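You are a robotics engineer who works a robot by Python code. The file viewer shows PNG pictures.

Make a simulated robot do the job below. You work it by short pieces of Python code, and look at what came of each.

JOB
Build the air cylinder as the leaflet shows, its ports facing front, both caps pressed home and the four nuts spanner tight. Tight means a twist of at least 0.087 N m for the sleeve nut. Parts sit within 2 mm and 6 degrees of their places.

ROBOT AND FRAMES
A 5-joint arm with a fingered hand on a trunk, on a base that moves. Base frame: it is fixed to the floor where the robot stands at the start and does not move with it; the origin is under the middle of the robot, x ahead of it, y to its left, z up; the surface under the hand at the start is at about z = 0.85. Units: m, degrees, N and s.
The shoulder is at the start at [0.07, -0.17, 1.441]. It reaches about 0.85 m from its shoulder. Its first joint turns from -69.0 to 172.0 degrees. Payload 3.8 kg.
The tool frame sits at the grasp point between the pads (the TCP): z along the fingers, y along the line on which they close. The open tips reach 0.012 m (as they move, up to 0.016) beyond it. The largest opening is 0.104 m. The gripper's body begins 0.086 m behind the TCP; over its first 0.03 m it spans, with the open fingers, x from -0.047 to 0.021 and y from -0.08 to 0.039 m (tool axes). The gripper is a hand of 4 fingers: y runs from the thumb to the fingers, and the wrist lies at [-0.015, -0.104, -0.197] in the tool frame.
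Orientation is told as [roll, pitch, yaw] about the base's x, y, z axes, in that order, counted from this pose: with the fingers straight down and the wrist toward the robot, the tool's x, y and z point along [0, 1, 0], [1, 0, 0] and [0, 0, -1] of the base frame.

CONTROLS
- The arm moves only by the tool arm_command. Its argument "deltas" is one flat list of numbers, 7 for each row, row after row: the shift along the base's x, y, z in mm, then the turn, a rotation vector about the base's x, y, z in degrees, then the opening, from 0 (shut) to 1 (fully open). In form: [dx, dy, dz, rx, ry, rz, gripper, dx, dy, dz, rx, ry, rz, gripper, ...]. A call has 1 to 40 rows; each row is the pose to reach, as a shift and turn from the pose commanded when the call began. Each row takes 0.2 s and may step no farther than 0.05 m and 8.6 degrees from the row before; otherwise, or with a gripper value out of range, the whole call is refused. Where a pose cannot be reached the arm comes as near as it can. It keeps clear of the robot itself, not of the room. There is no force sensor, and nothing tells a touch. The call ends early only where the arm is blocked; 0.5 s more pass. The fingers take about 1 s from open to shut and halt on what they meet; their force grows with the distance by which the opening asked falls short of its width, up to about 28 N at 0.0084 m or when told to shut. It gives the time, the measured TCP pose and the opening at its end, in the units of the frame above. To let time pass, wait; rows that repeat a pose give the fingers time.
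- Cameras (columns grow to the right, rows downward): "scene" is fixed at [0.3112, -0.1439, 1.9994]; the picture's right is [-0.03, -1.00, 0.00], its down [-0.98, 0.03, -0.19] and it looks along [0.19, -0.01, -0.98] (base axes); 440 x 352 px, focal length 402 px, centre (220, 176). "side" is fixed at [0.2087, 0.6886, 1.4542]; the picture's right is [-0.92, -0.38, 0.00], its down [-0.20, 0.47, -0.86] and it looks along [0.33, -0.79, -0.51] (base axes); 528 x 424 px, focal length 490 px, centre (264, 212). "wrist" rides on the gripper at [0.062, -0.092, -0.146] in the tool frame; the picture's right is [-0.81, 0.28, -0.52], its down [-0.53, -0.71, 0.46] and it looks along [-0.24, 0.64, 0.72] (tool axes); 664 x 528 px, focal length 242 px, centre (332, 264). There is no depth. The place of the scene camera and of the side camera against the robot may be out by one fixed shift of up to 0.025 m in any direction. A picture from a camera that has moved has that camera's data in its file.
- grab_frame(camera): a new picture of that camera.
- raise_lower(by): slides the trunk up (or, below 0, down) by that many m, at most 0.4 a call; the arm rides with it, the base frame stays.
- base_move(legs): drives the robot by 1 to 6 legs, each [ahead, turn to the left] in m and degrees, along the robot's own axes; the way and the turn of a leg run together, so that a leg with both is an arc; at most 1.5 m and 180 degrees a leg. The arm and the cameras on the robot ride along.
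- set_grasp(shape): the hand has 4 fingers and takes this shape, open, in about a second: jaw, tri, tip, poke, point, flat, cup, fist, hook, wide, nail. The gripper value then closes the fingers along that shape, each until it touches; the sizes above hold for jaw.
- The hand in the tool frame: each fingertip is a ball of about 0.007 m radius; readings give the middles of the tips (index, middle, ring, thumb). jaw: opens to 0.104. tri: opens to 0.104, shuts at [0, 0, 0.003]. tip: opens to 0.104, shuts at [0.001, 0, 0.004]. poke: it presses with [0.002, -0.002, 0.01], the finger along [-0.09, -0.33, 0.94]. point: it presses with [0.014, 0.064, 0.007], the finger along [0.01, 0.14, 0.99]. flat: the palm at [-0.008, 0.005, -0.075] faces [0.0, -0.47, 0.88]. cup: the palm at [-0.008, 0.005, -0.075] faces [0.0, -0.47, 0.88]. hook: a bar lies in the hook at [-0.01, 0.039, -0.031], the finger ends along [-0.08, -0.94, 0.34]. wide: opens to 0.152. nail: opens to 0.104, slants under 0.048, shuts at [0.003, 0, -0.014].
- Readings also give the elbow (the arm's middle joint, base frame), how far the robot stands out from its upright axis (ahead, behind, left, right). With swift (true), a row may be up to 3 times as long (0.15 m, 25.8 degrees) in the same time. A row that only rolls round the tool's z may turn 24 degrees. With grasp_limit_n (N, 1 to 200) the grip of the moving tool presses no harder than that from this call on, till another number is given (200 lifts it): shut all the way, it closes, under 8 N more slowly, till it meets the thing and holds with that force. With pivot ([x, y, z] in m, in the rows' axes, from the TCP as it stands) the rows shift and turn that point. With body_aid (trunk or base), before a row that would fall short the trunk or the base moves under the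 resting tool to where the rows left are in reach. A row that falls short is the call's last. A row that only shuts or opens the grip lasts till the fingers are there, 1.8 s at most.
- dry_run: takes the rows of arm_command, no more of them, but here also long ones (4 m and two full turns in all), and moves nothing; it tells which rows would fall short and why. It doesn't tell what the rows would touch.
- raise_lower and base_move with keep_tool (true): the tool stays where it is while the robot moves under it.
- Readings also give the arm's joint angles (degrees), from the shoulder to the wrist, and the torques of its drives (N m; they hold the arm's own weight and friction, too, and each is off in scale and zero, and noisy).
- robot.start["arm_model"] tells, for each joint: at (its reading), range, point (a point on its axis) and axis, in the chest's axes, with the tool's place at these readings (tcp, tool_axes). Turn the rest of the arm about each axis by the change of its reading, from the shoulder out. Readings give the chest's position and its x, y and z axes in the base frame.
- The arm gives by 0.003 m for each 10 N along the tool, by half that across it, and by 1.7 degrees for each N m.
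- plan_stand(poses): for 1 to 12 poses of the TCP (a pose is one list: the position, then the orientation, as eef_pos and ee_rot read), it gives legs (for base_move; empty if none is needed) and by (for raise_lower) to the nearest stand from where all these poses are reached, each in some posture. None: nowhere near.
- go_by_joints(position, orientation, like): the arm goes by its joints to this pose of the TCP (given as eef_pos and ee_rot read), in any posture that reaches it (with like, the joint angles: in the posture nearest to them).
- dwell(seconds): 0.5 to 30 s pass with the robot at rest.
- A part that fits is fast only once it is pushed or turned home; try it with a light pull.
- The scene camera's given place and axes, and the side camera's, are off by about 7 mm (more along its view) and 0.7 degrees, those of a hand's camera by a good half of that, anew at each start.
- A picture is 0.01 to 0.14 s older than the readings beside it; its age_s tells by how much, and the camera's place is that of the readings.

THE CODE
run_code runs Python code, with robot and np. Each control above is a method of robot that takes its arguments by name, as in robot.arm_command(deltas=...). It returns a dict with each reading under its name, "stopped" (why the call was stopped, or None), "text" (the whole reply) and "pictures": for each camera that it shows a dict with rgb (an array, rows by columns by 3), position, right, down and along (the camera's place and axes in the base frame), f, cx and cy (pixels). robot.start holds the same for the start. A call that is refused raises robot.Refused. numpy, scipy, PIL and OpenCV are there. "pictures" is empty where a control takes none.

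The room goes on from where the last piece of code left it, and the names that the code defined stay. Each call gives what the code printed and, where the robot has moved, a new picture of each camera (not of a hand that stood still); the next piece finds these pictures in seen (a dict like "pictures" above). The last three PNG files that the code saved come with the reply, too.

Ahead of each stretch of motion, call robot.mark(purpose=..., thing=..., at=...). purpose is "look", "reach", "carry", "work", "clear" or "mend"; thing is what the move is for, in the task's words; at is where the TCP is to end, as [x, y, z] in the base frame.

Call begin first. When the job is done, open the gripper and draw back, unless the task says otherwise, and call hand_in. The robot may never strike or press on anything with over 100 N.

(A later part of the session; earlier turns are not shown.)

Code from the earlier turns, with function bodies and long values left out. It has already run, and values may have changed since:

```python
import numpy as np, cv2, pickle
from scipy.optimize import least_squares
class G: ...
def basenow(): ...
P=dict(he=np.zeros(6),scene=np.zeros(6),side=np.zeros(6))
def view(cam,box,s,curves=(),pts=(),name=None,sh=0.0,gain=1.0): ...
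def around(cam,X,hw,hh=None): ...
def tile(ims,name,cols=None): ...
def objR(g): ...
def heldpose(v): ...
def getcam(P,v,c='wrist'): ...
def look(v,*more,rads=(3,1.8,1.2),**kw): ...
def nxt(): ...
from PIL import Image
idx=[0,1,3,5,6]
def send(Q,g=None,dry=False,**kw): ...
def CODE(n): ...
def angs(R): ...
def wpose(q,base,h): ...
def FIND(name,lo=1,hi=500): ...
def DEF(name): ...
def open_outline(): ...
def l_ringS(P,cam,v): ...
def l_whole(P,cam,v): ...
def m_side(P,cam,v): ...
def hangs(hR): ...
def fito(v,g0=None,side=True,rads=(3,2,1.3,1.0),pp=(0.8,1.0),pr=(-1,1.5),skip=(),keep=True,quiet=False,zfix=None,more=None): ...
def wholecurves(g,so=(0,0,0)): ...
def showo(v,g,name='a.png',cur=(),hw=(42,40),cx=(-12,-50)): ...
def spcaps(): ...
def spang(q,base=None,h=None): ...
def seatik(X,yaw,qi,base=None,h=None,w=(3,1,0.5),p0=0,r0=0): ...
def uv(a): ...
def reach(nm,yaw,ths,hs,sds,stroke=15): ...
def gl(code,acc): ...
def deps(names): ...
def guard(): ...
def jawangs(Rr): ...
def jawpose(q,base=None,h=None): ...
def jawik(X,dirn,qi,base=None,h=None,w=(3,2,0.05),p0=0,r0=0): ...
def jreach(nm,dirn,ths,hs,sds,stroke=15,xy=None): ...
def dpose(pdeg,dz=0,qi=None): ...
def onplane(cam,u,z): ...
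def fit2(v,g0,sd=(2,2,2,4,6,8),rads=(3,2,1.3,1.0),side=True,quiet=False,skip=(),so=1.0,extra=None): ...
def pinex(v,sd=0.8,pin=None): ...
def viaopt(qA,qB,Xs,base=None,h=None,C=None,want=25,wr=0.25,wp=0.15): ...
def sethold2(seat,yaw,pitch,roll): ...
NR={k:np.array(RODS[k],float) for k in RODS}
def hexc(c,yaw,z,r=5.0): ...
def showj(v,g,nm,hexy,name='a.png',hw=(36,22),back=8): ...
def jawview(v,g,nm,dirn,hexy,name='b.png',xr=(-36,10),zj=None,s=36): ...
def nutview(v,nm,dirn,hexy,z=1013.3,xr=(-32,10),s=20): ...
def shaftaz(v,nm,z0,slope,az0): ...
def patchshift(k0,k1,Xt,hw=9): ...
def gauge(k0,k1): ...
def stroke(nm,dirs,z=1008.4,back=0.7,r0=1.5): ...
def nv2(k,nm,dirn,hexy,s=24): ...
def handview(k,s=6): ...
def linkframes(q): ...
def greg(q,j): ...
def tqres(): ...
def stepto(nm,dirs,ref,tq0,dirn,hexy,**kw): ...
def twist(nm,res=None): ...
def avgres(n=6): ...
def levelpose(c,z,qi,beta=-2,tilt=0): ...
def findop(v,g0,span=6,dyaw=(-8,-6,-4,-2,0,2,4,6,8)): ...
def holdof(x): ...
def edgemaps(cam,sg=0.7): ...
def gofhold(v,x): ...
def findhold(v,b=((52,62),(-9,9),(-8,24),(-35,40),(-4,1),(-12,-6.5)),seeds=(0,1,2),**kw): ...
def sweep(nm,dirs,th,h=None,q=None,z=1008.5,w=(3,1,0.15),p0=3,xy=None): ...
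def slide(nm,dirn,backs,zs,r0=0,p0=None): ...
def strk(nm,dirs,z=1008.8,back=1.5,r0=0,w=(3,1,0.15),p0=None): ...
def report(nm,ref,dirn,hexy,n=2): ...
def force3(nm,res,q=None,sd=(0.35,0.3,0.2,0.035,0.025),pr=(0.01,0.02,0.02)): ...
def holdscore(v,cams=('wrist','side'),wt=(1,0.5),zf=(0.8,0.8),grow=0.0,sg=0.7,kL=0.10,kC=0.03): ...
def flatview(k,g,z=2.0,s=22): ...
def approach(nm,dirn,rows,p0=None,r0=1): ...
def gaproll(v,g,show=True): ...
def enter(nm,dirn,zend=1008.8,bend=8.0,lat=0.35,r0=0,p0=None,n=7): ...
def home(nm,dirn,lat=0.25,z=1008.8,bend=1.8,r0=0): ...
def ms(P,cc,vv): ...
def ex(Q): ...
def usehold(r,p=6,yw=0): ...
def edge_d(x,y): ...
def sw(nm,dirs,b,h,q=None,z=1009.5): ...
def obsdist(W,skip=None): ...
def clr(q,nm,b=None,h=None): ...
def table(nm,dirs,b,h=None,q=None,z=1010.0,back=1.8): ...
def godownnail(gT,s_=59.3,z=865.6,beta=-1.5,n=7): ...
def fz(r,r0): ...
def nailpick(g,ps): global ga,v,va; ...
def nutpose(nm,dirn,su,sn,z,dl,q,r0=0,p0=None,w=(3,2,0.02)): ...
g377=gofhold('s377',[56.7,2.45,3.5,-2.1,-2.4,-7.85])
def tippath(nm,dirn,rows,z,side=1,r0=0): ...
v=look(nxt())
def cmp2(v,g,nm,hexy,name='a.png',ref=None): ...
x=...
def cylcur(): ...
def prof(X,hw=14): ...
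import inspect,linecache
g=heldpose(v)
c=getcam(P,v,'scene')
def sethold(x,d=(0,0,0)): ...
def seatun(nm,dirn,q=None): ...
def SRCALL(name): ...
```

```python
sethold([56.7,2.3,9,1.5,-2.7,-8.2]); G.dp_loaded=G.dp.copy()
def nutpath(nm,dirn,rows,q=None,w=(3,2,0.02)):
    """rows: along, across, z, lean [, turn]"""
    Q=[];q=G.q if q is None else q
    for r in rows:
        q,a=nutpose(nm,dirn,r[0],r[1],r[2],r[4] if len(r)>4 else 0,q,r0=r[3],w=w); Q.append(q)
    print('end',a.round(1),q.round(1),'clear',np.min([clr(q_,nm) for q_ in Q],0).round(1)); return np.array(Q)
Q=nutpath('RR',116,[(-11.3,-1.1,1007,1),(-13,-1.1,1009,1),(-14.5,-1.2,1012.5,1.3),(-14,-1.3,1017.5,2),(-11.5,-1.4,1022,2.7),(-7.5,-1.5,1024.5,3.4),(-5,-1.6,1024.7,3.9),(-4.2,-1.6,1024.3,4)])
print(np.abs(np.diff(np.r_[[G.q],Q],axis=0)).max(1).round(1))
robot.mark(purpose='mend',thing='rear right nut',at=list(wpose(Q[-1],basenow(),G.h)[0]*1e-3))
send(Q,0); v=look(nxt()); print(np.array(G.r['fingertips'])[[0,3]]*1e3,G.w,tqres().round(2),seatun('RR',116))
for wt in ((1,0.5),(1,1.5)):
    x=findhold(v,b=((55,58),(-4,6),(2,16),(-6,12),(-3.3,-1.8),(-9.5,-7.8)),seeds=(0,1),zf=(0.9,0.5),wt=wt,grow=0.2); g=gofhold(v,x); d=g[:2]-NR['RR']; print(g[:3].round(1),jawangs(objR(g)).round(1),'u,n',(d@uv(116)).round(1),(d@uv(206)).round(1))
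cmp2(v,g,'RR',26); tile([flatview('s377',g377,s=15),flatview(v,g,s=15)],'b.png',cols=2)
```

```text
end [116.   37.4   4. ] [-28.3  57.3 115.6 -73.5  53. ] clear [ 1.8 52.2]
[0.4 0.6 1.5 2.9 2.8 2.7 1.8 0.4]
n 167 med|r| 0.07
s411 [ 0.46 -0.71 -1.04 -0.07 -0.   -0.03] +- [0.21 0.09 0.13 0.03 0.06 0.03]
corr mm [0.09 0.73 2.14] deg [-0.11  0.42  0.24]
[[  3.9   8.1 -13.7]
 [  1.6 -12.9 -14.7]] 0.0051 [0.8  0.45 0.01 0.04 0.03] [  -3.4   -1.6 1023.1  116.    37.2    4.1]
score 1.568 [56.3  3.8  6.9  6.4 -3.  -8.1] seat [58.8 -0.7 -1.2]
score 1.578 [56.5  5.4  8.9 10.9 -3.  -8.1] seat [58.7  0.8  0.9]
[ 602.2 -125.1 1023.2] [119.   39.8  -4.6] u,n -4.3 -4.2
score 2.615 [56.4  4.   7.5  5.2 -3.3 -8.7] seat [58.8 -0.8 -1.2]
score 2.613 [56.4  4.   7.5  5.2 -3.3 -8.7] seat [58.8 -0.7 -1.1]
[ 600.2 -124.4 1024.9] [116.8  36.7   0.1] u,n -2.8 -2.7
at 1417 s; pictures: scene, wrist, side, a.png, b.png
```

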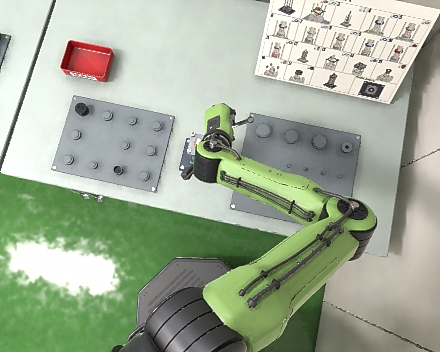

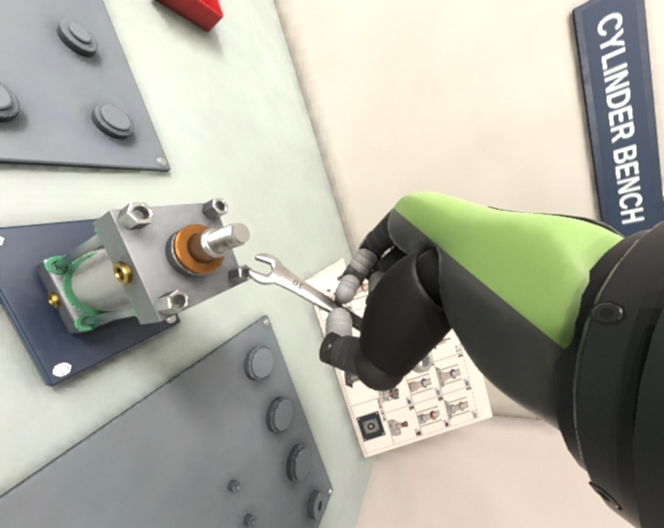

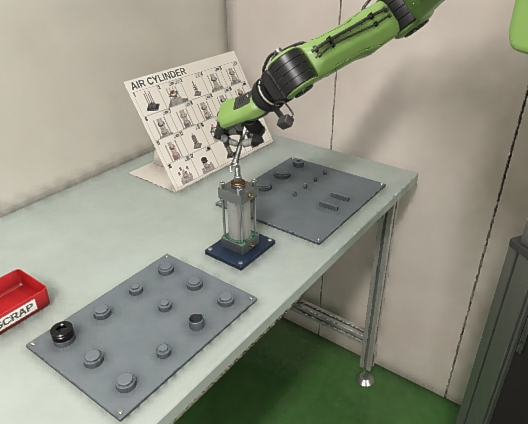

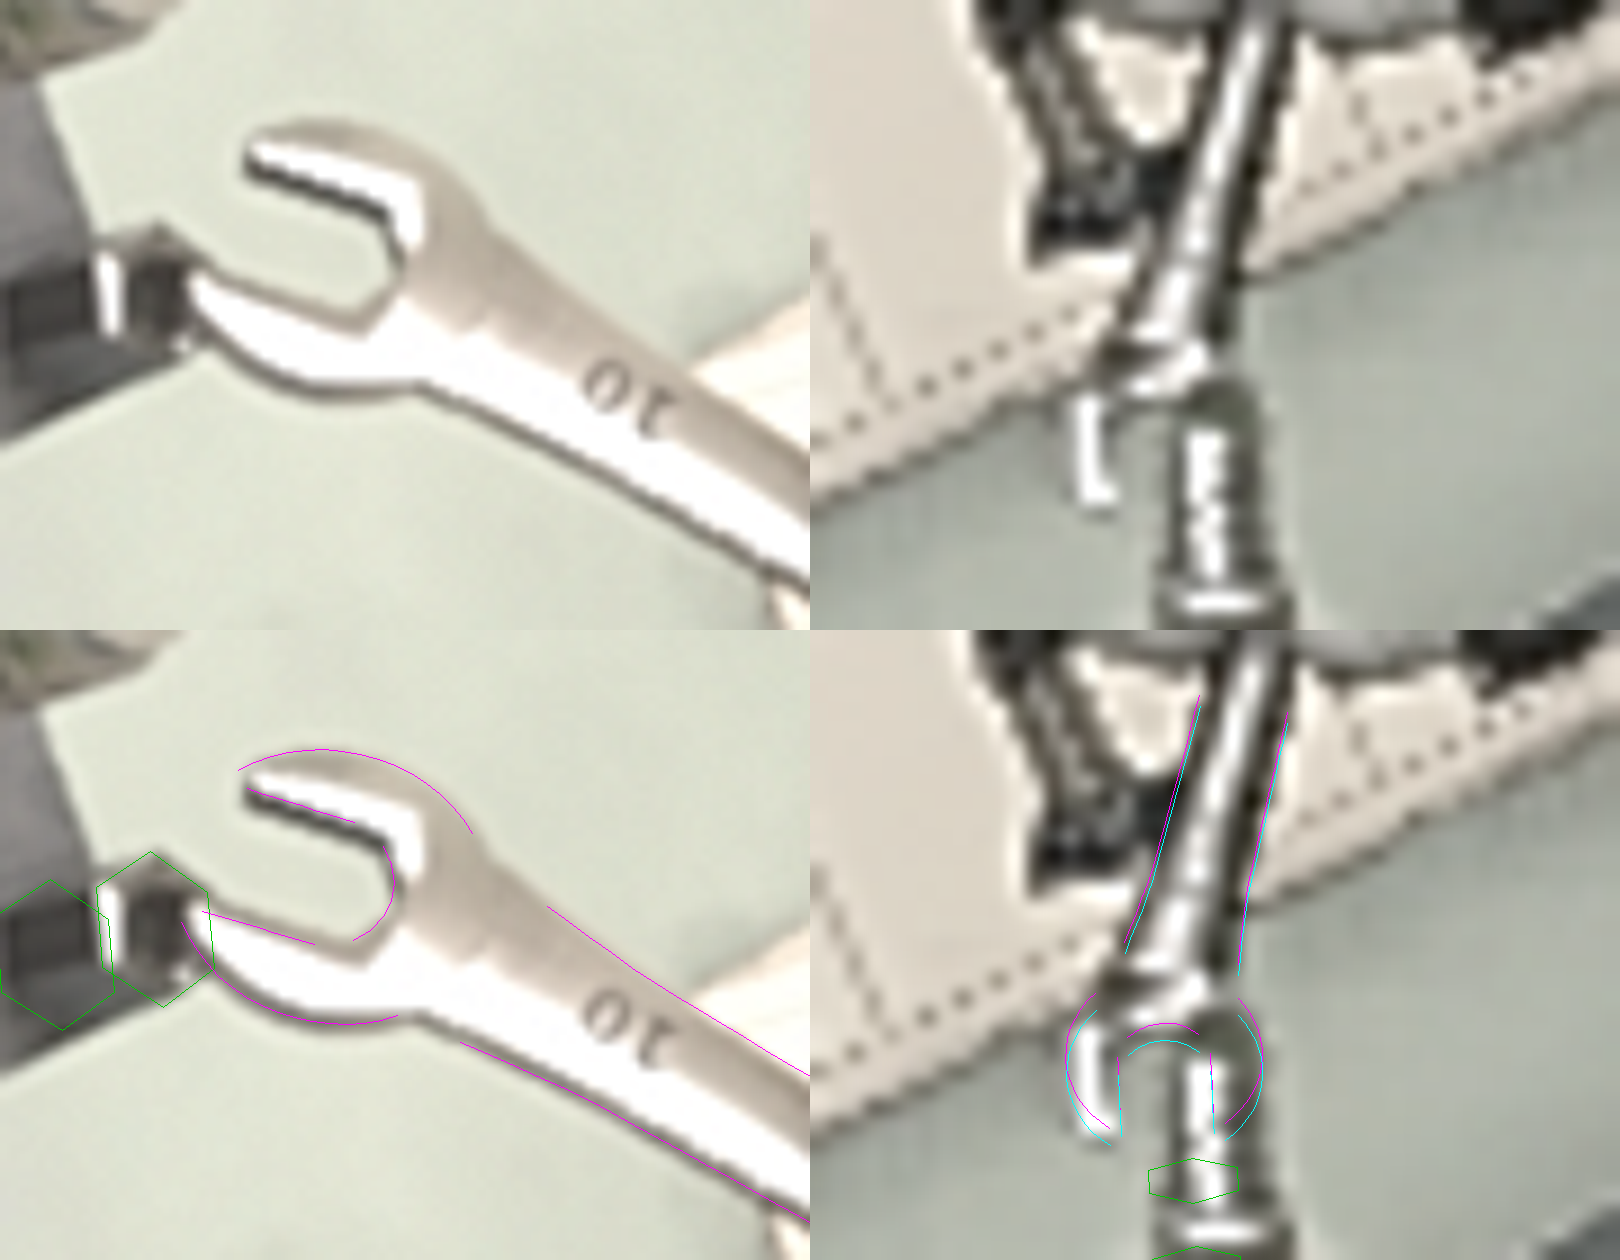

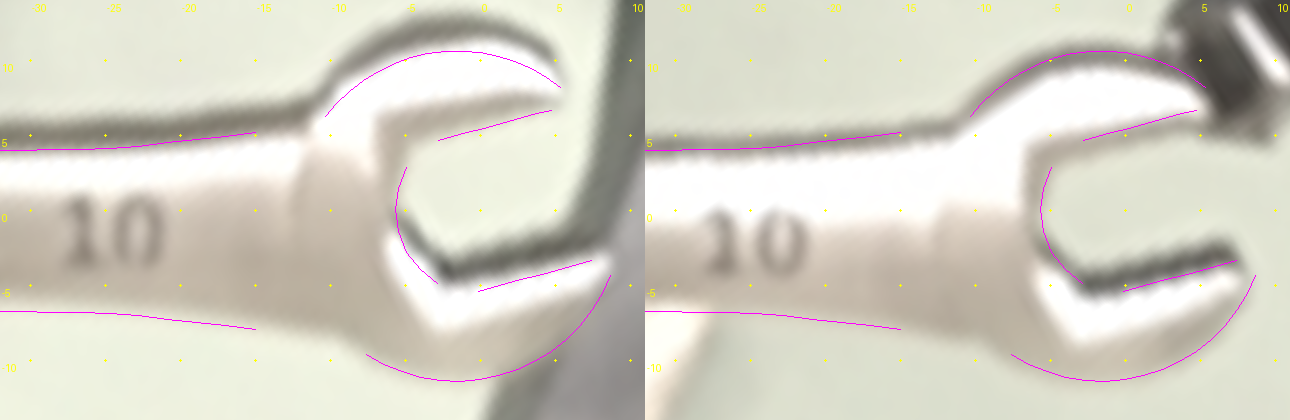

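```python
XH=np.array([56.2,4.2,7.3,4.5,-3.1,-8.5]); sethold(XH); print(seatun('RR',116))
def nutpath(nm,dirn,rows,q=None,w=(3,2,0.02),hx=None):
    """rows: along, across, z, lean, turn, pitch in the pinch"""
    Q=[];q=G.q if q is None else q; hx=G.hx.copy() if hx is None else np.array(hx,float)
    for r in rows:
        if len(r)>5: hx[2]=r[5]; sethold(hx)
        q,a=nutpose(nm,dirn,r[0],r[1],r[2],r[4] if len(r)>4 else 0,q,r0=r[3],w=w); Q.append(q)
    print('end',a.round(1),q.round(1),'clear',np.round(clr(q,nm),1),'step',np.abs(np.diff(np.r_[[G.q],Q],axis=0)).max().round(1)); return np.array(Q)
r_free=0.5*(tqres()+avgres(1)[0])
Q=nutpath('RR',116,[(-2.6,-2.7,1023.8,1,0,7.3),(-2.2,-2.3,1021.5,1.5,0,7.3),(-2,-2.1,1019.6,2,0,7.3),(-2,-2.1,1019.5,2.3,0,5.3),(-2,-2.1,1019.3,2.6,0,3.3),(-2,-2.1,1019.2,2.9,0,1.6),(-2,-2.1,1019.1,3,0,1.0)])
robot.mark(purpose='work',thing='rear right nut',at=list(wpose(Q[-1],basenow(),G.h)[0]*1e-3))
send(Q,0); r=tqres(); v=look(nxt()); print(np.array(G.r['fingertips'])[[0,3]]*1e3,G.w,r_free.round(2),r.round(2),seatun('RR',116)); print(force3('RR',r-r_free,sd=(0.6,0.5,0.35,0.06,0.05),pr=(0.5,0.5,0.1)))
g=heldpose(v); cmp2(v,g,'RR',26); tile([flatview('s377',g377,s=15),flatview(v,g,s=15)],'b.png',cols=2)
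```

```text
[  -3.    -3.  1025.1  116.2   36.4    0.5]
end [116.   32.7   3. ] [-23.4  52.3 113.2 -77.4  43.9] clear [11.  50.9] step 1.7
n 168 med|r| 0.10
s412 [ 0.16 -0.38 -0.62  0.   -0.05  0.04] +- [0.19 0.08 0.12 0.03 0.05 0.03]
corr mm [0.66 1.22 3.19] deg [0.09 0.21 0.43]
[[  3.9   8.1 -13.7]
 [  1.6 -12.9 -14.7]] 0.0051 [0.3  0.34 0.2  0.03 0.01] [ 0.7  -0.53  0.39 -0.03 -0.09] [  -1.7   -2.8 1020.3  116.2   32.6    2.7]
twist 0.046 +- 0.039 | F tang 1.0 in 0.4 up 0.3 (+-[0.8 0.6 1.1]) left over [ 0.62 -0.67  0.03  0.01 -0.1 ]
at 1419 s; pictures: scene, wrist, side, a.png, b.png
```

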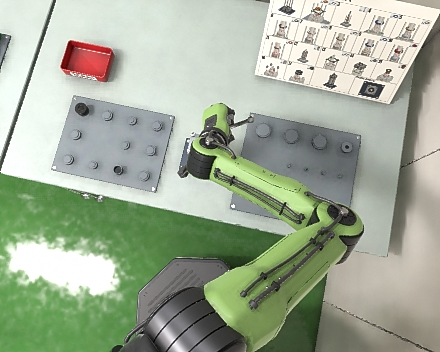

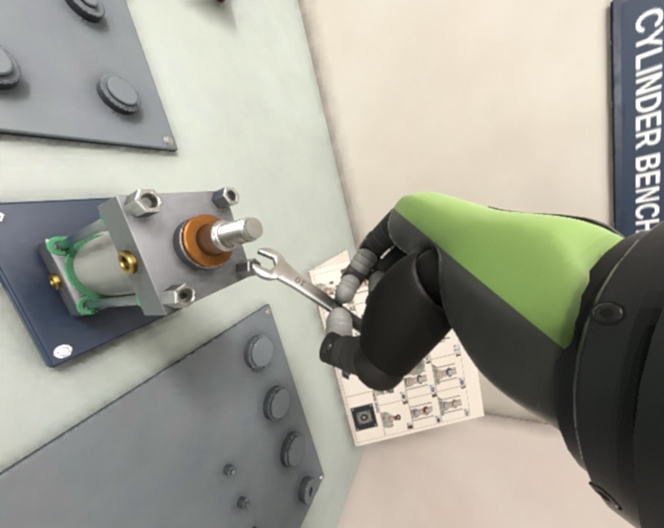

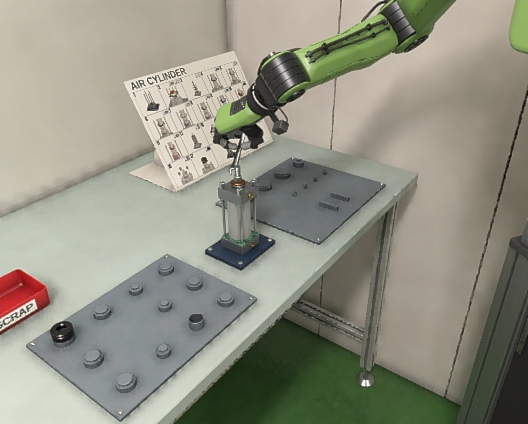

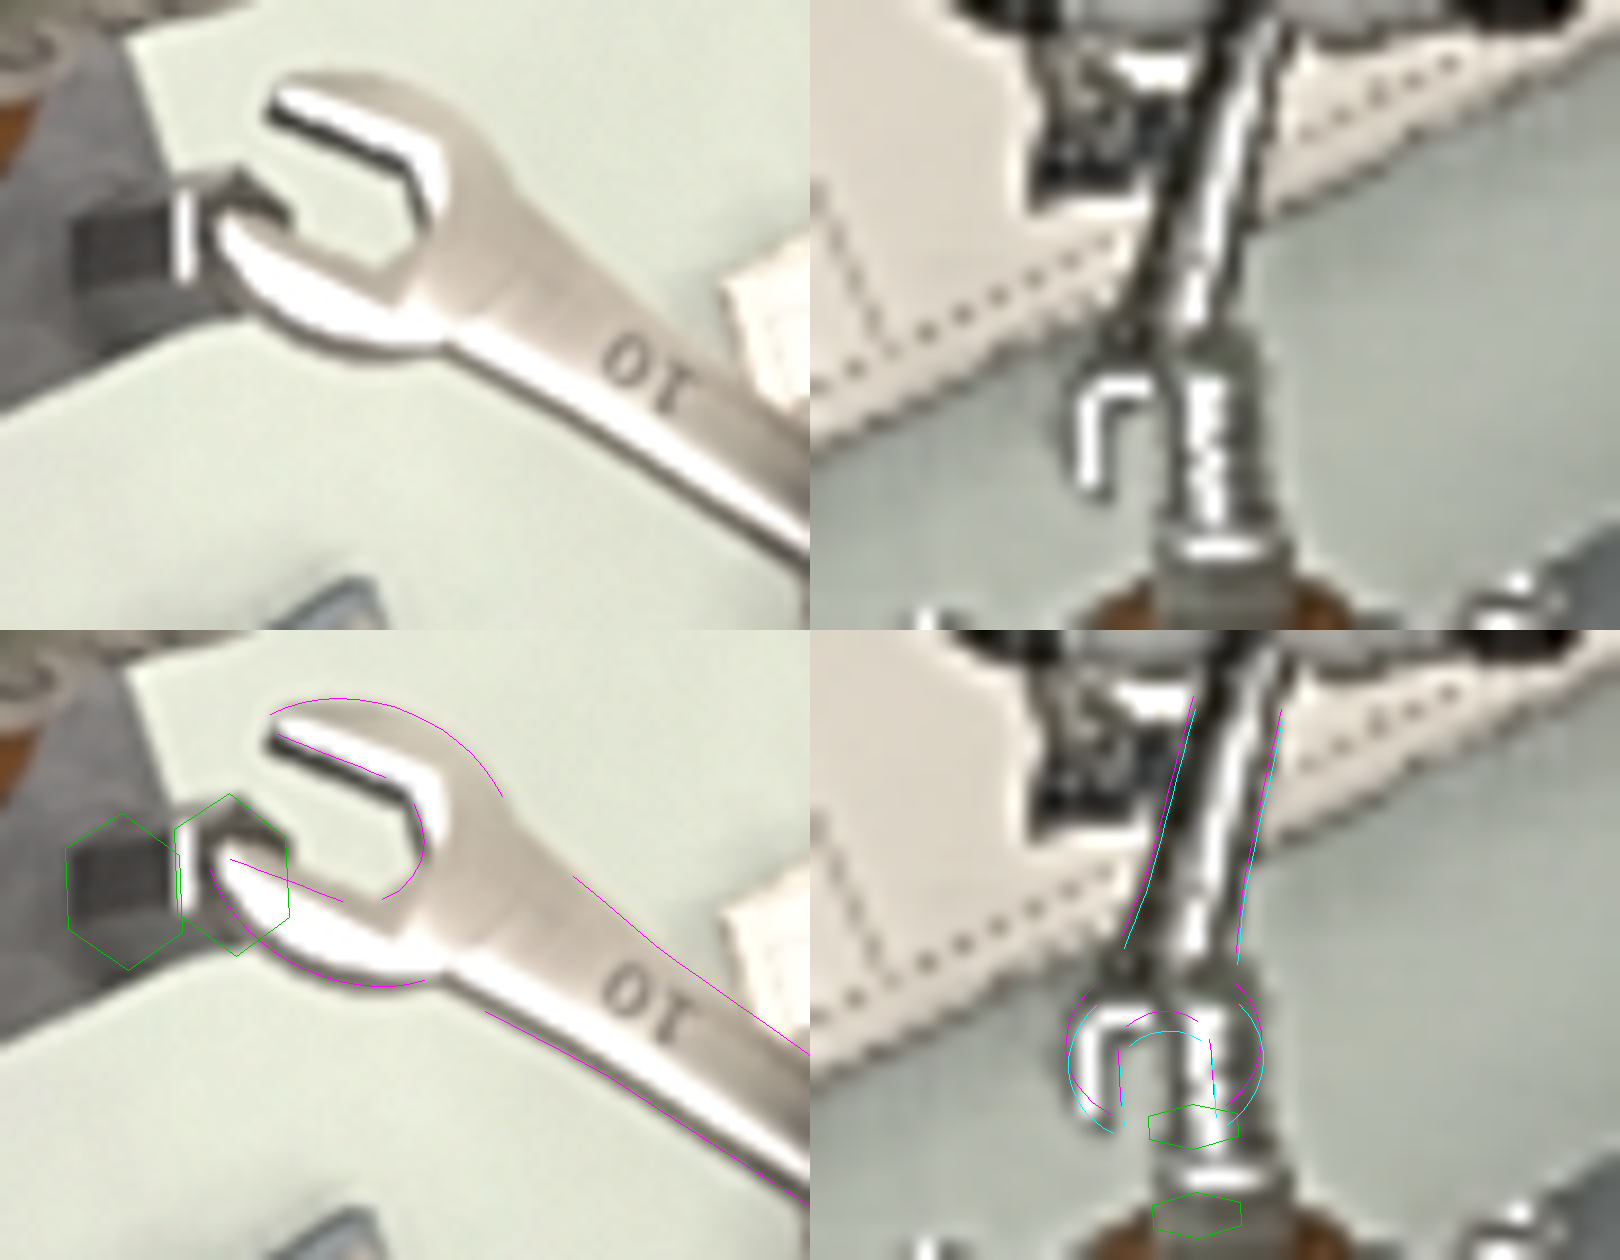

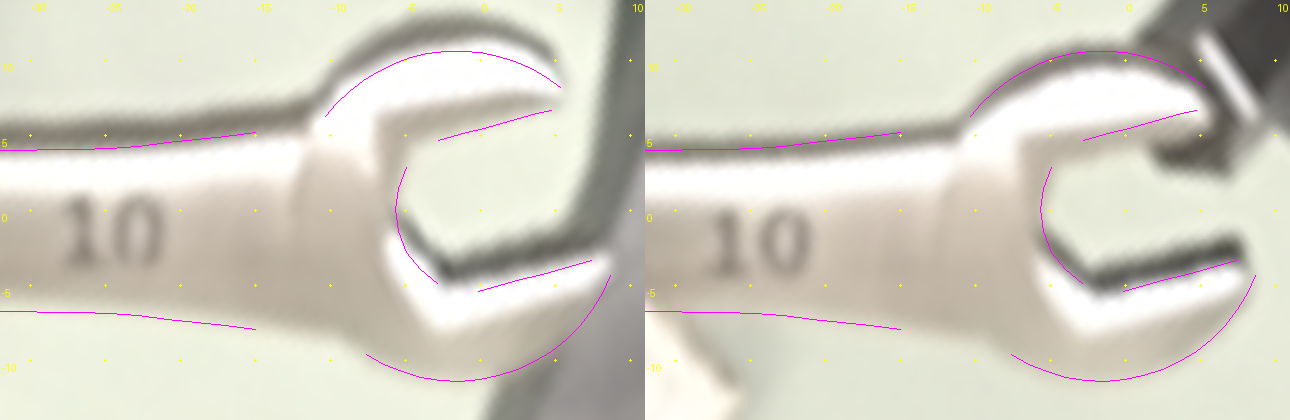

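```python
c=getcam(P,v)
def backun(c,px,z,nm,dirn):
    X=onplane(c,np.array(px,float),z*1e-3)*1e3; d=np.ravel(X)[:2]-NR[nm]; return np.round([d@uv(dirn),d@uv(dirn+90)],2)
box=[240,242,282,282]; view(c,box,26,sh=0.5).save('a.png')
try: SRCALL('onplane'); SRCALL('view'); SRCALL('opcurves')
except Exception as e: print(e)
for n in ('onplane','view','opcurves'): DEF(n)
```

```text
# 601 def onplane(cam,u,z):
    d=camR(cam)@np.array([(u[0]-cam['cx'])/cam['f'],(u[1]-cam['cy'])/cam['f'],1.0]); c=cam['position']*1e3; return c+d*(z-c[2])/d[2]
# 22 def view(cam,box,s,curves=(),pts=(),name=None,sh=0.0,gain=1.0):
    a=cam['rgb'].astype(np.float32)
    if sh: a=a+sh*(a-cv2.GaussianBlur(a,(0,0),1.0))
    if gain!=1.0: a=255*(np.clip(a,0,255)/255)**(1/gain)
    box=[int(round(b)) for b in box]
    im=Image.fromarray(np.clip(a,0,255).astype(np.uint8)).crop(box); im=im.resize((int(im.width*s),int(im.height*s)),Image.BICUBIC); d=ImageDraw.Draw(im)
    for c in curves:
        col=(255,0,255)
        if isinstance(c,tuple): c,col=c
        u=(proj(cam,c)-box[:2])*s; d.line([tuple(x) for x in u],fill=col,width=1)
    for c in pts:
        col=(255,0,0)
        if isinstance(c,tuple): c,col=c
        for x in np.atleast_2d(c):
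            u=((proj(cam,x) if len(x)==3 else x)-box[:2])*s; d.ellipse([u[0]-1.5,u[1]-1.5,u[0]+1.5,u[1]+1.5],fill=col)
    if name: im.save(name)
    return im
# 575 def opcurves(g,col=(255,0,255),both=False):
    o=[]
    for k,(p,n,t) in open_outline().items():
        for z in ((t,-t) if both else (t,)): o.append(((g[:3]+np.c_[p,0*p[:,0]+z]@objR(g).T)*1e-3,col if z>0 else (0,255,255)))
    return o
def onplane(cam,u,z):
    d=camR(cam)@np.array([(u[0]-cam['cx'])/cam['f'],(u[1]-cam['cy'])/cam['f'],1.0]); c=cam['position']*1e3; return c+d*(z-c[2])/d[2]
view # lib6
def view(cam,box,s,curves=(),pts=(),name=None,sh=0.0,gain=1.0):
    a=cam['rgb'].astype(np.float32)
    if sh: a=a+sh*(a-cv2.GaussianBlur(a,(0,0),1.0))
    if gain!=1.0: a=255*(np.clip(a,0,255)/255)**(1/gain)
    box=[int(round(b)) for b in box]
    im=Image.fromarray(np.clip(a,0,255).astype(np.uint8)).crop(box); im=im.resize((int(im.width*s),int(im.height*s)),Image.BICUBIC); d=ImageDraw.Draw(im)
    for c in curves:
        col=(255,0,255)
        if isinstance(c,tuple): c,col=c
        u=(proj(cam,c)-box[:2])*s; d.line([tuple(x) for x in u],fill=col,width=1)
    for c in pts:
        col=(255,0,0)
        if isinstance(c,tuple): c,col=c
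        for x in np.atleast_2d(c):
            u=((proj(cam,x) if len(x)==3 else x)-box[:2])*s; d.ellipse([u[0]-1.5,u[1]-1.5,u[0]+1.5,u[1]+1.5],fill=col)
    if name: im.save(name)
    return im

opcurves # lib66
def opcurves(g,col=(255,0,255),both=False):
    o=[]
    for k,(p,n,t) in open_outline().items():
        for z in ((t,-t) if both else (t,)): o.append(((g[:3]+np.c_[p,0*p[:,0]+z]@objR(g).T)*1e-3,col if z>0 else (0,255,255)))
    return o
at 1419 s; pictures: a.png
```

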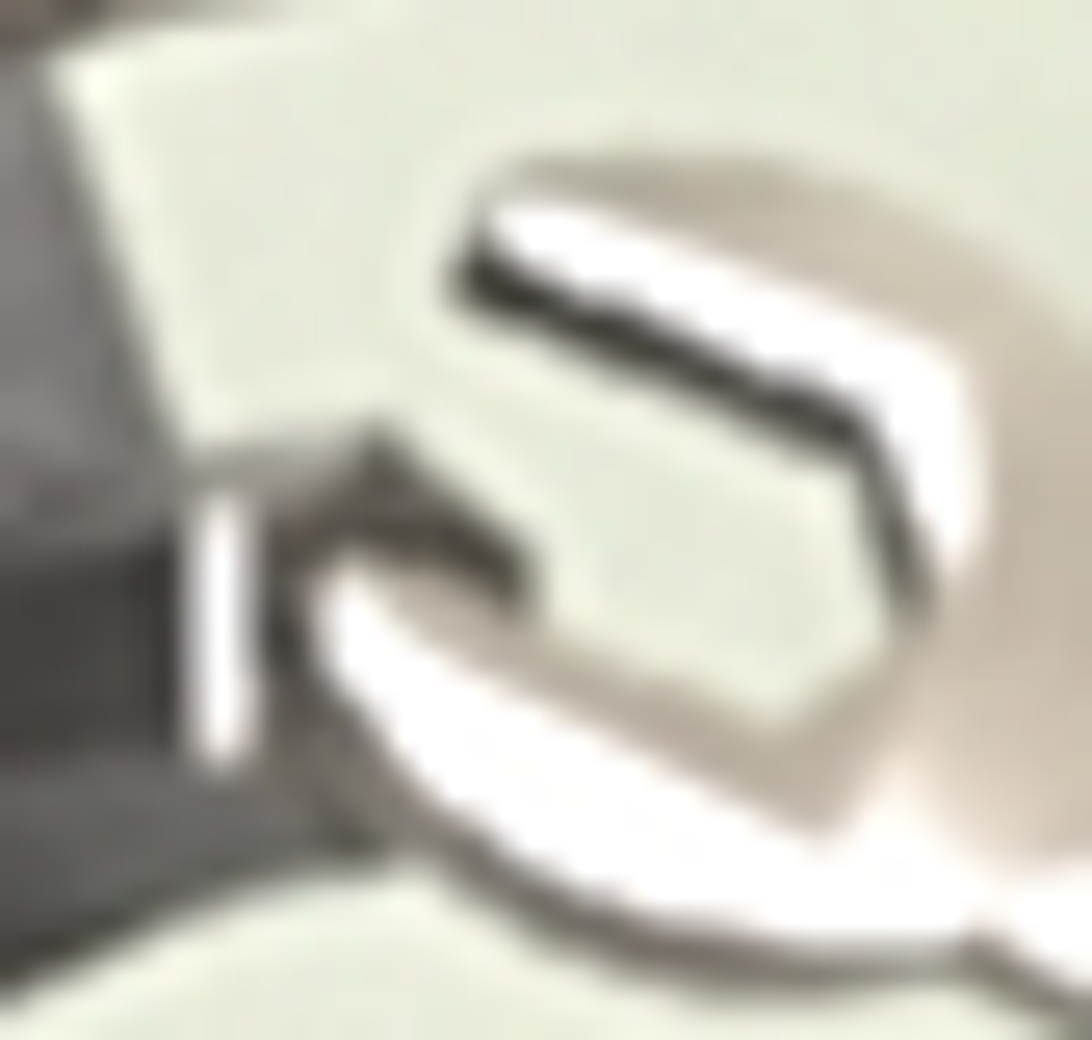

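```python
def backun(c,px,z,nm,dirn):
    d=onplane(c,np.array(px,float),z)[:2]-NR[nm]; return np.round([d@uv(dirn),d@uv(dirn+90)],2)
pp=lambda x,y:(240+x/26,242+y/26)
print('nut far corners',backun(c,pp(378,422),1013.5,'RR',116),backun(c,pp(535,555),1013.5,'RR',116))
for z in (1012.5,1013,1013.5,1014): print('far tip bottom',z,backun(c,pp(452,303),z,'RR',116),'throat',backun(c,pp(848,478),z+5.4,'RR',116))
for z in (1016,1016.5,1017,1017.5): print('near tip top',z,backun(c,pp(345,545),z,'RR',116),'throat',backun(c,pp(780,725),z+5.4,'RR',116))
oo=open_outline(); print({k:(p_[[0,-1]].round(1).tolist(),t) for k,(p_,n_,t) in oo.items()}); print(c['position']*1e3)
```

```text
nut far corners [ 2.38 -5.23] [-3.36 -5.06]
far tip bottom 1012.5 [ 1.08 -9.9 ] throat [-8.13 -9.92]
far tip bottom 1013 [ 1.43 -9.58] throat [-7.72 -9.57]
far tip bottom 1013.5 [ 1.78 -9.25] throat [-7.32 -9.23]
far tip bottom 1014 [ 2.13 -8.92] throat [-6.92 -8.89]
near tip top 1016 [ 3.6  -0.46] throat [-6.04 -0.7 ]
near tip top 1016.5 [ 3.95 -0.16] throat [-5.63 -0.39]
near tip top 1017 [4.3  0.14] throat [-5.22 -0.08]
near tip top 1017.5 [4.65 0.43] throat [-4.82  0.24]
{('head', 1): ([[5.4, 8.1], [-10.3, 6.2]], np.float64(2.1)), ('cheek', 1): ([[-2.8, 4.6], [4.7, 6.7]], np.float64(2.1)), ('shaft', 1): ([[-48.0, 3.7], [-15.0, 5.2]], np.float64(1.3)), ('head', -1): ([[8.7, -4.4], [-7.5, -9.6]], np.float64(2.1)), ('cheek', -1): ([[-0.1, -5.4], [7.4, -3.4]], np.float64(2.1)), ('shaft', -1): ([[-48.0, -6.5], [-15.0, -8.0]], np.float64(1.3)), ('throat', 0): ([[-4.9, 2.8], [-2.8, -4.9]], np.float64(2.1))}
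[ 497.9556  -77.4563 1131.9615]
at 1419 s; pictures: none, as the robot has not moved
```

```python
def holdto(nm,dirn,unz,roll=None):
    hx=G.hx.copy()
    if roll is not None: hx[3]=roll
    def f(y):
        hx[:3]=y; sethold(hx); c,a=jawpose(G.q); d=c[:2]-NR[nm]; return np.r_[d@uv(dirn),d@uv(dirn+90),c[2]]-unz
    s=least_squares(f,hx[:3].copy()); f(s.x); print('hold',G.hx.round(1),seatun(nm,dirn))
holdto('RR',116,[-2.2,-4.0,1019.7]); a0=jawpose(G.q)[1]; p0=G.hx[2]; l0=a0[2]
Q=nutpath('RR',116,[(-2.2,-3.9,1020.5,l0,0,p0),(-1.9,-3.0,1020.7,l0+0.6,0,p0),(-1.6,-2.2,1020.2,3.5,0,p0),(-1.5,-1.6,1019.2,3.5,0,p0),(-1.5,-0.9,1018.7,3.5,0,p0),(-1.5,-0.2,1018.2,3.5,0,p0),(-1.5,0.5,1017.7,3.3,0,p0),(-1.5,1.2,1017.1,3,0,p0),(-1.5,1.7,1016.5,2.5,0,p0),(-1.5,1.5,1015.8,2,0,p0),(-1.6,0.9,1015.0,1.5,0,p0),(-1.7,0.3,1014.0,1,0,p0)])
robot.mark(purpose='work',thing='rear right nut',at=list(wpose(Q[-1],basenow(),G.h)[0]*1e-3))
send(Q,0); r=tqres(); v=look(nxt()); print(np.array(G.r['fingertips'])[[0,3]]*1e3,G.w,r.round(2),seatun('RR',116))
g=heldpose(v); cmp2(v,g,'RR',26); c=getcam(P,v); view(c,[240,242,282,282],26,sh=0.5).save('b.png')
```

```text
hold [56.4  5.5  1.6  4.5 -3.1 -8.5] [  -2.2   -4.  1019.7  115.    33.3    2.2]
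end [116.   31.6   1. ] [-26.2  53.7 113.1 -73.5  47.4] clear [ 6.2 48.3] step 1.2
n 169 med|r| 0.08
s413 [ 0.18  0.47  0.07 -0.17  0.05 -0.05] +- [0.19 0.08 0.12 0.02 0.06 0.03]
corr mm [-0.45  0.68  3.46] deg [-0.56  0.51  0.02]
[[  3.9   8.1 -13.7]
 [  1.6 -12.9 -14.7]] 0.0052 [ 0.78  0.3  -0.22  0.06  0.04] [  -2.     1.4 1013.7  115.6   32.     1.5]
at 1421 s; pictures: scene, wrist, side, a.png, b.png
```

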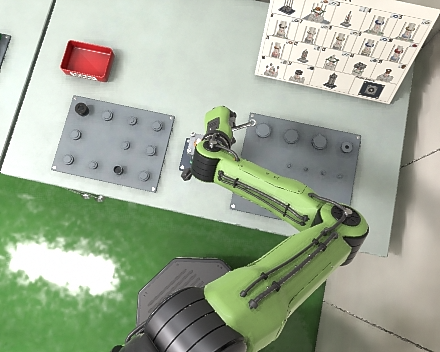

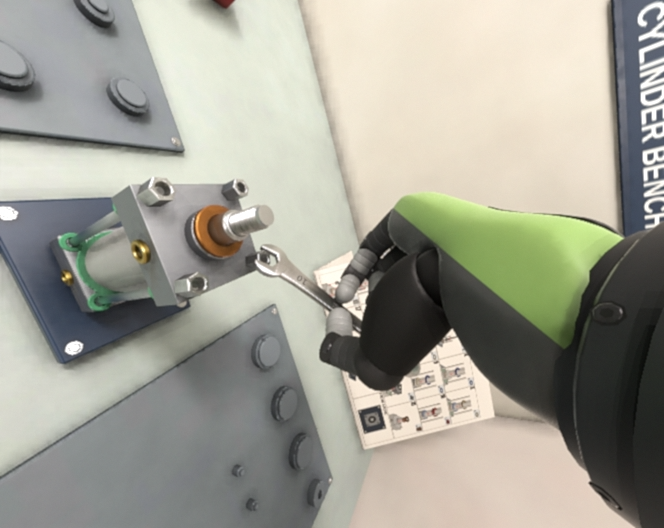

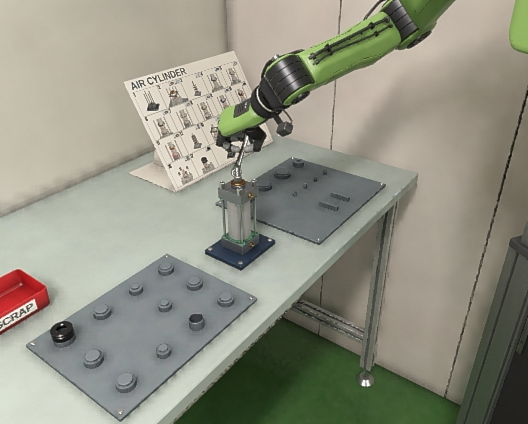

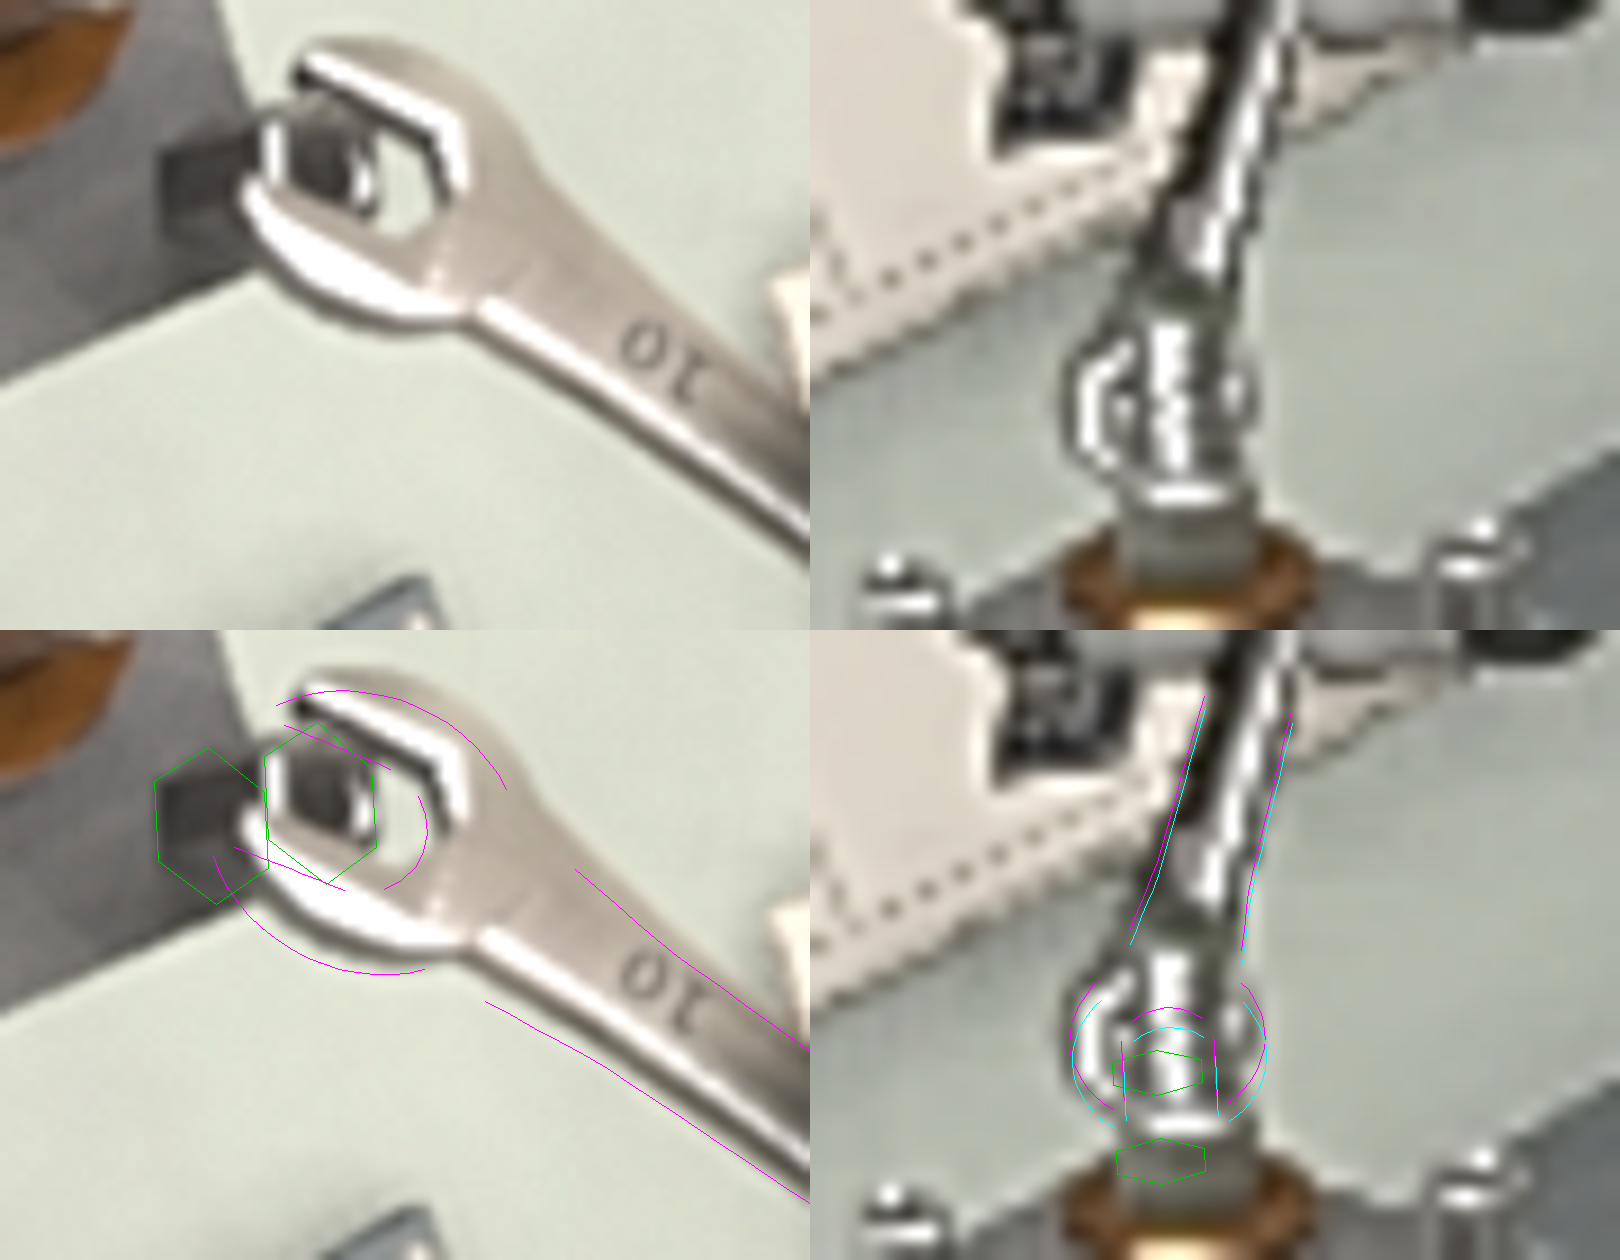

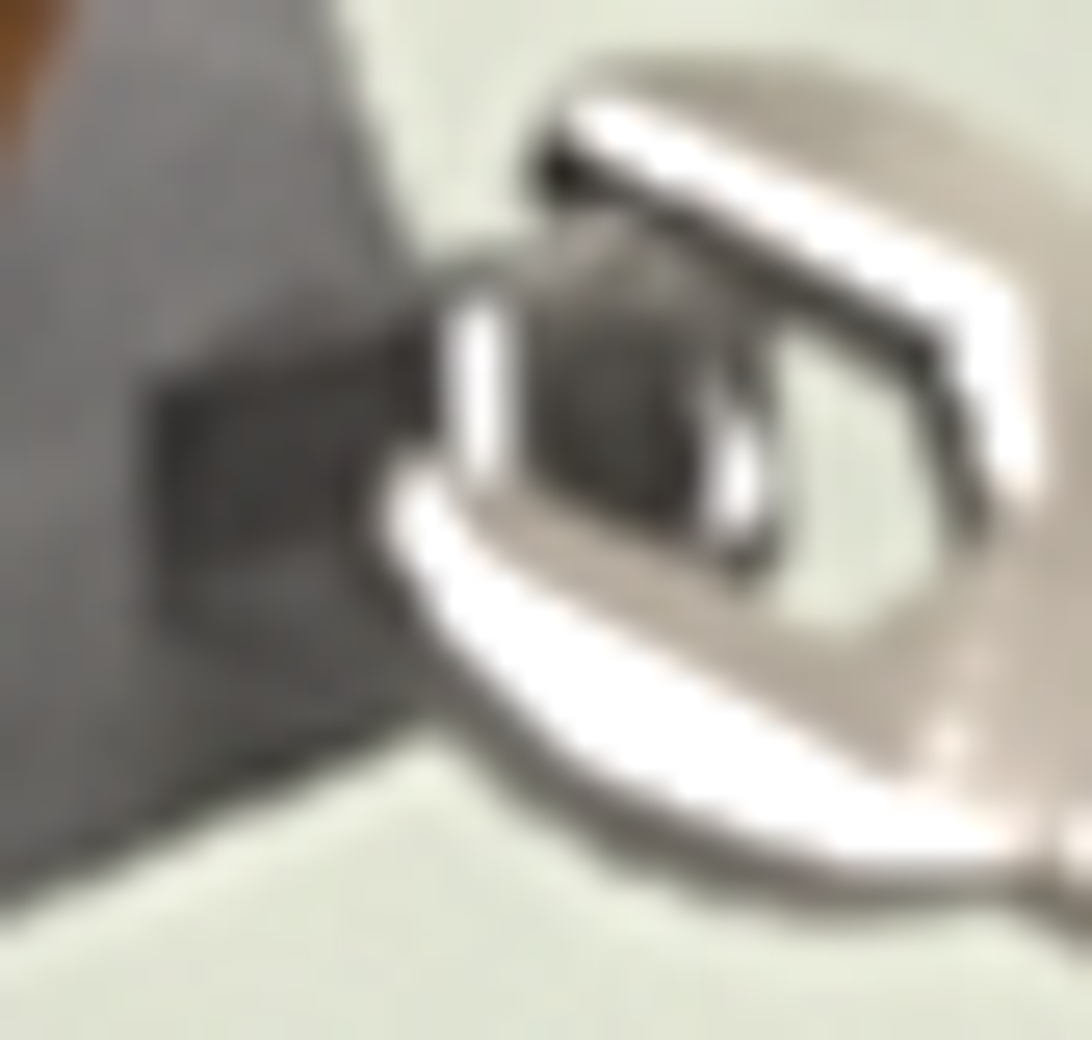

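```python
def cheeks(c,nm,dirn,far,near,box=(240,242),s=26):
    pp=lambda p:(box[0]+p[0]/s,box[1]+p[1]/s)
    for name,pts,nn in (('far bottom',far,-5.05),('near top',near,5.2)):
        o=[]
        for p_ in pts:
            a,b=backun(c,pp(p_),1010,nm,dirn),backun(c,pp(p_),1020,nm,dirn); t=(nn-a[1])/(b[1]-a[1]); o.append((round(a[0]+t*(b[0]-a[0]),1),round(1010+10*t,1)))
        print(name,'at n',nn,'(u,z):',o,'slope %.0f'%np.degrees(np.arctan2(o[1][1]-o[0][1],o[0][0]-o[1][0])))
c=getcam(P,v); cheeks(c,'RR',116,[(535,190),(915,385)],[(430,455),(840,640)])
for z in (1013.5,1015,1016,1017): print(z,backun(c,pp(535,190),z,'RR',116),backun(c,pp(430,455),z,'RR',116))
print(G.q.round(2),np.array(G.r['joint_angles'])[idx].round(2) if 'joint_angles' in G.r else list(G.r.keys()))
print(gauge('s411',v),gauge('s411','s412'),gauge('s411','s410'))
tile([handview('s411'),handview(v)],'a.png',cols=2)
```

```text
far bottom at n -5.05 (u,z): [(np.float64(4.2), np.float64(1012.1)), (np.float64(-5.4), np.float64(1016.2))] slope 23
near top at n 5.2 (u,z): [(np.float64(6.6), np.float64(1015.9)), (np.float64(-2.5), np.float64(1020.6))] slope 27
1013.5 [ 5.17 -4.02] [4.98 3.66]
1015 [ 6.18 -2.96] [5.99 4.62]
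1016 [ 6.85 -2.26] [6.67 5.25]
1017 [ 7.52 -1.55] [7.34 5.89]
[-26.21  53.67 113.08 -73.5   47.37] ['stopped', 'text', 'time', 'eef_pos', 'ee_rot', 'width', 'shape', 'fingertips', 'joint angles', 'joint torques', 'elbow', "joints allow a turn about the tool's z of", 'trunk travel left (down, up)', 'robot x, y, heading', 'stands out', 'chest position', 'chest axes', 'pictures']
index dy 0.15 thumb dy -0.31 mm index dy 0.15 thumb dy -0.04 mm index dy 0.11 thumb dy -0.27 mm
at 1421 s; pictures: a.png
```

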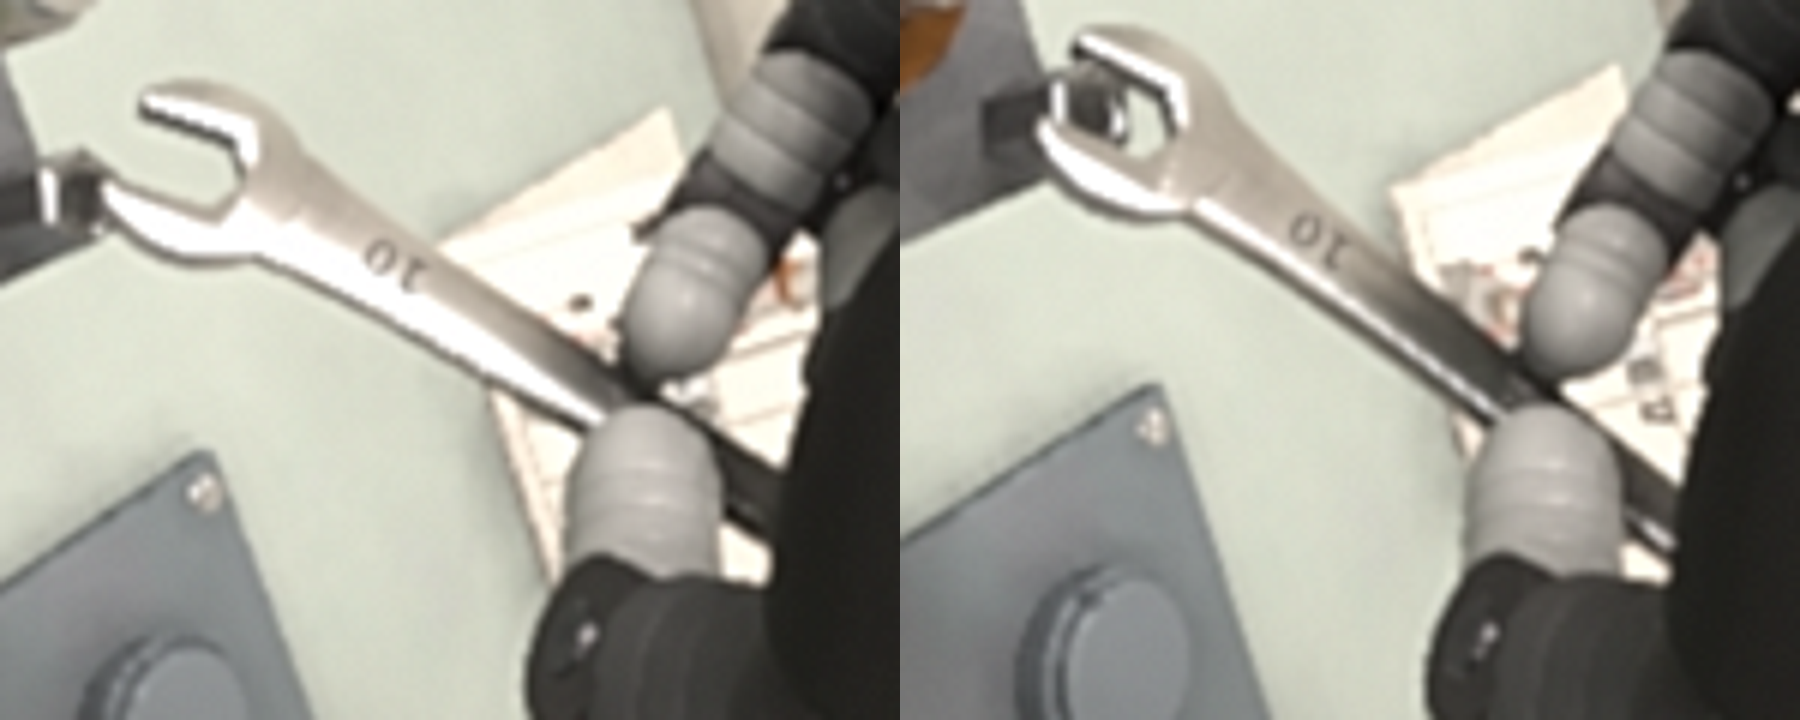

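```python
p0=G.hx[2]
Q=nutpath('RR',116,[(-2,2.3,1013.7,1.5,0,p0),(-2.1,3.2,1013.6,1.3,0,p0),(-2.2,3.5,1013.4,1,0,p0),(-2.3,2.8,1013.1,0.5,0,p0),(-2.5,1.9,1012.6,0,0,p0),(-2.7,1.0,1012.1,-0.5,0,p0),(-2.9,0.2,1011.6,-0.8,0,p0),(-3,-0.1,1011.2,-1,0,p0)])
robot.mark(purpose='work',thing='rear right nut',at=list(wpose(Q[-1],basenow(),G.h)[0]*1e-3))
send(Q,0); r=tqres(); v=look(nxt()); print(np.array(G.r['fingertips'])[[0,3]]*1e3,G.w,r.round(2),seatun('RR',116))
g=heldpose(v); cmp2(v,g,'RR',26); c=getcam(P,v); view(c,[240,238,282,278],26,sh=0.5).save('b.png')
```

```text
end [116.   29.2  -1. ] [-29.3  56.1 112.4 -68.1  53.3] clear [ 3.6 47.4] step 1.1
n 171 med|r| 0.10
s414 [ 0.24 -0.22 -0.44 -0.2   0.02 -0.07] +- [0.19 0.08 0.13 0.03 0.06 0.03]
corr mm [0.14 0.69 2.99] deg [-0.33  0.37  0.3 ]
[[  3.9   8.1 -13.7]
 [  1.6 -12.9 -14.7]] 0.0053 [-0.25  0.19  0.06  0.12  0.07] [  -3.1   -0.5 1010.9  116.3   29.1   -1.2]
at 1423 s; pictures: scene, wrist, side, a.png, b.png
```

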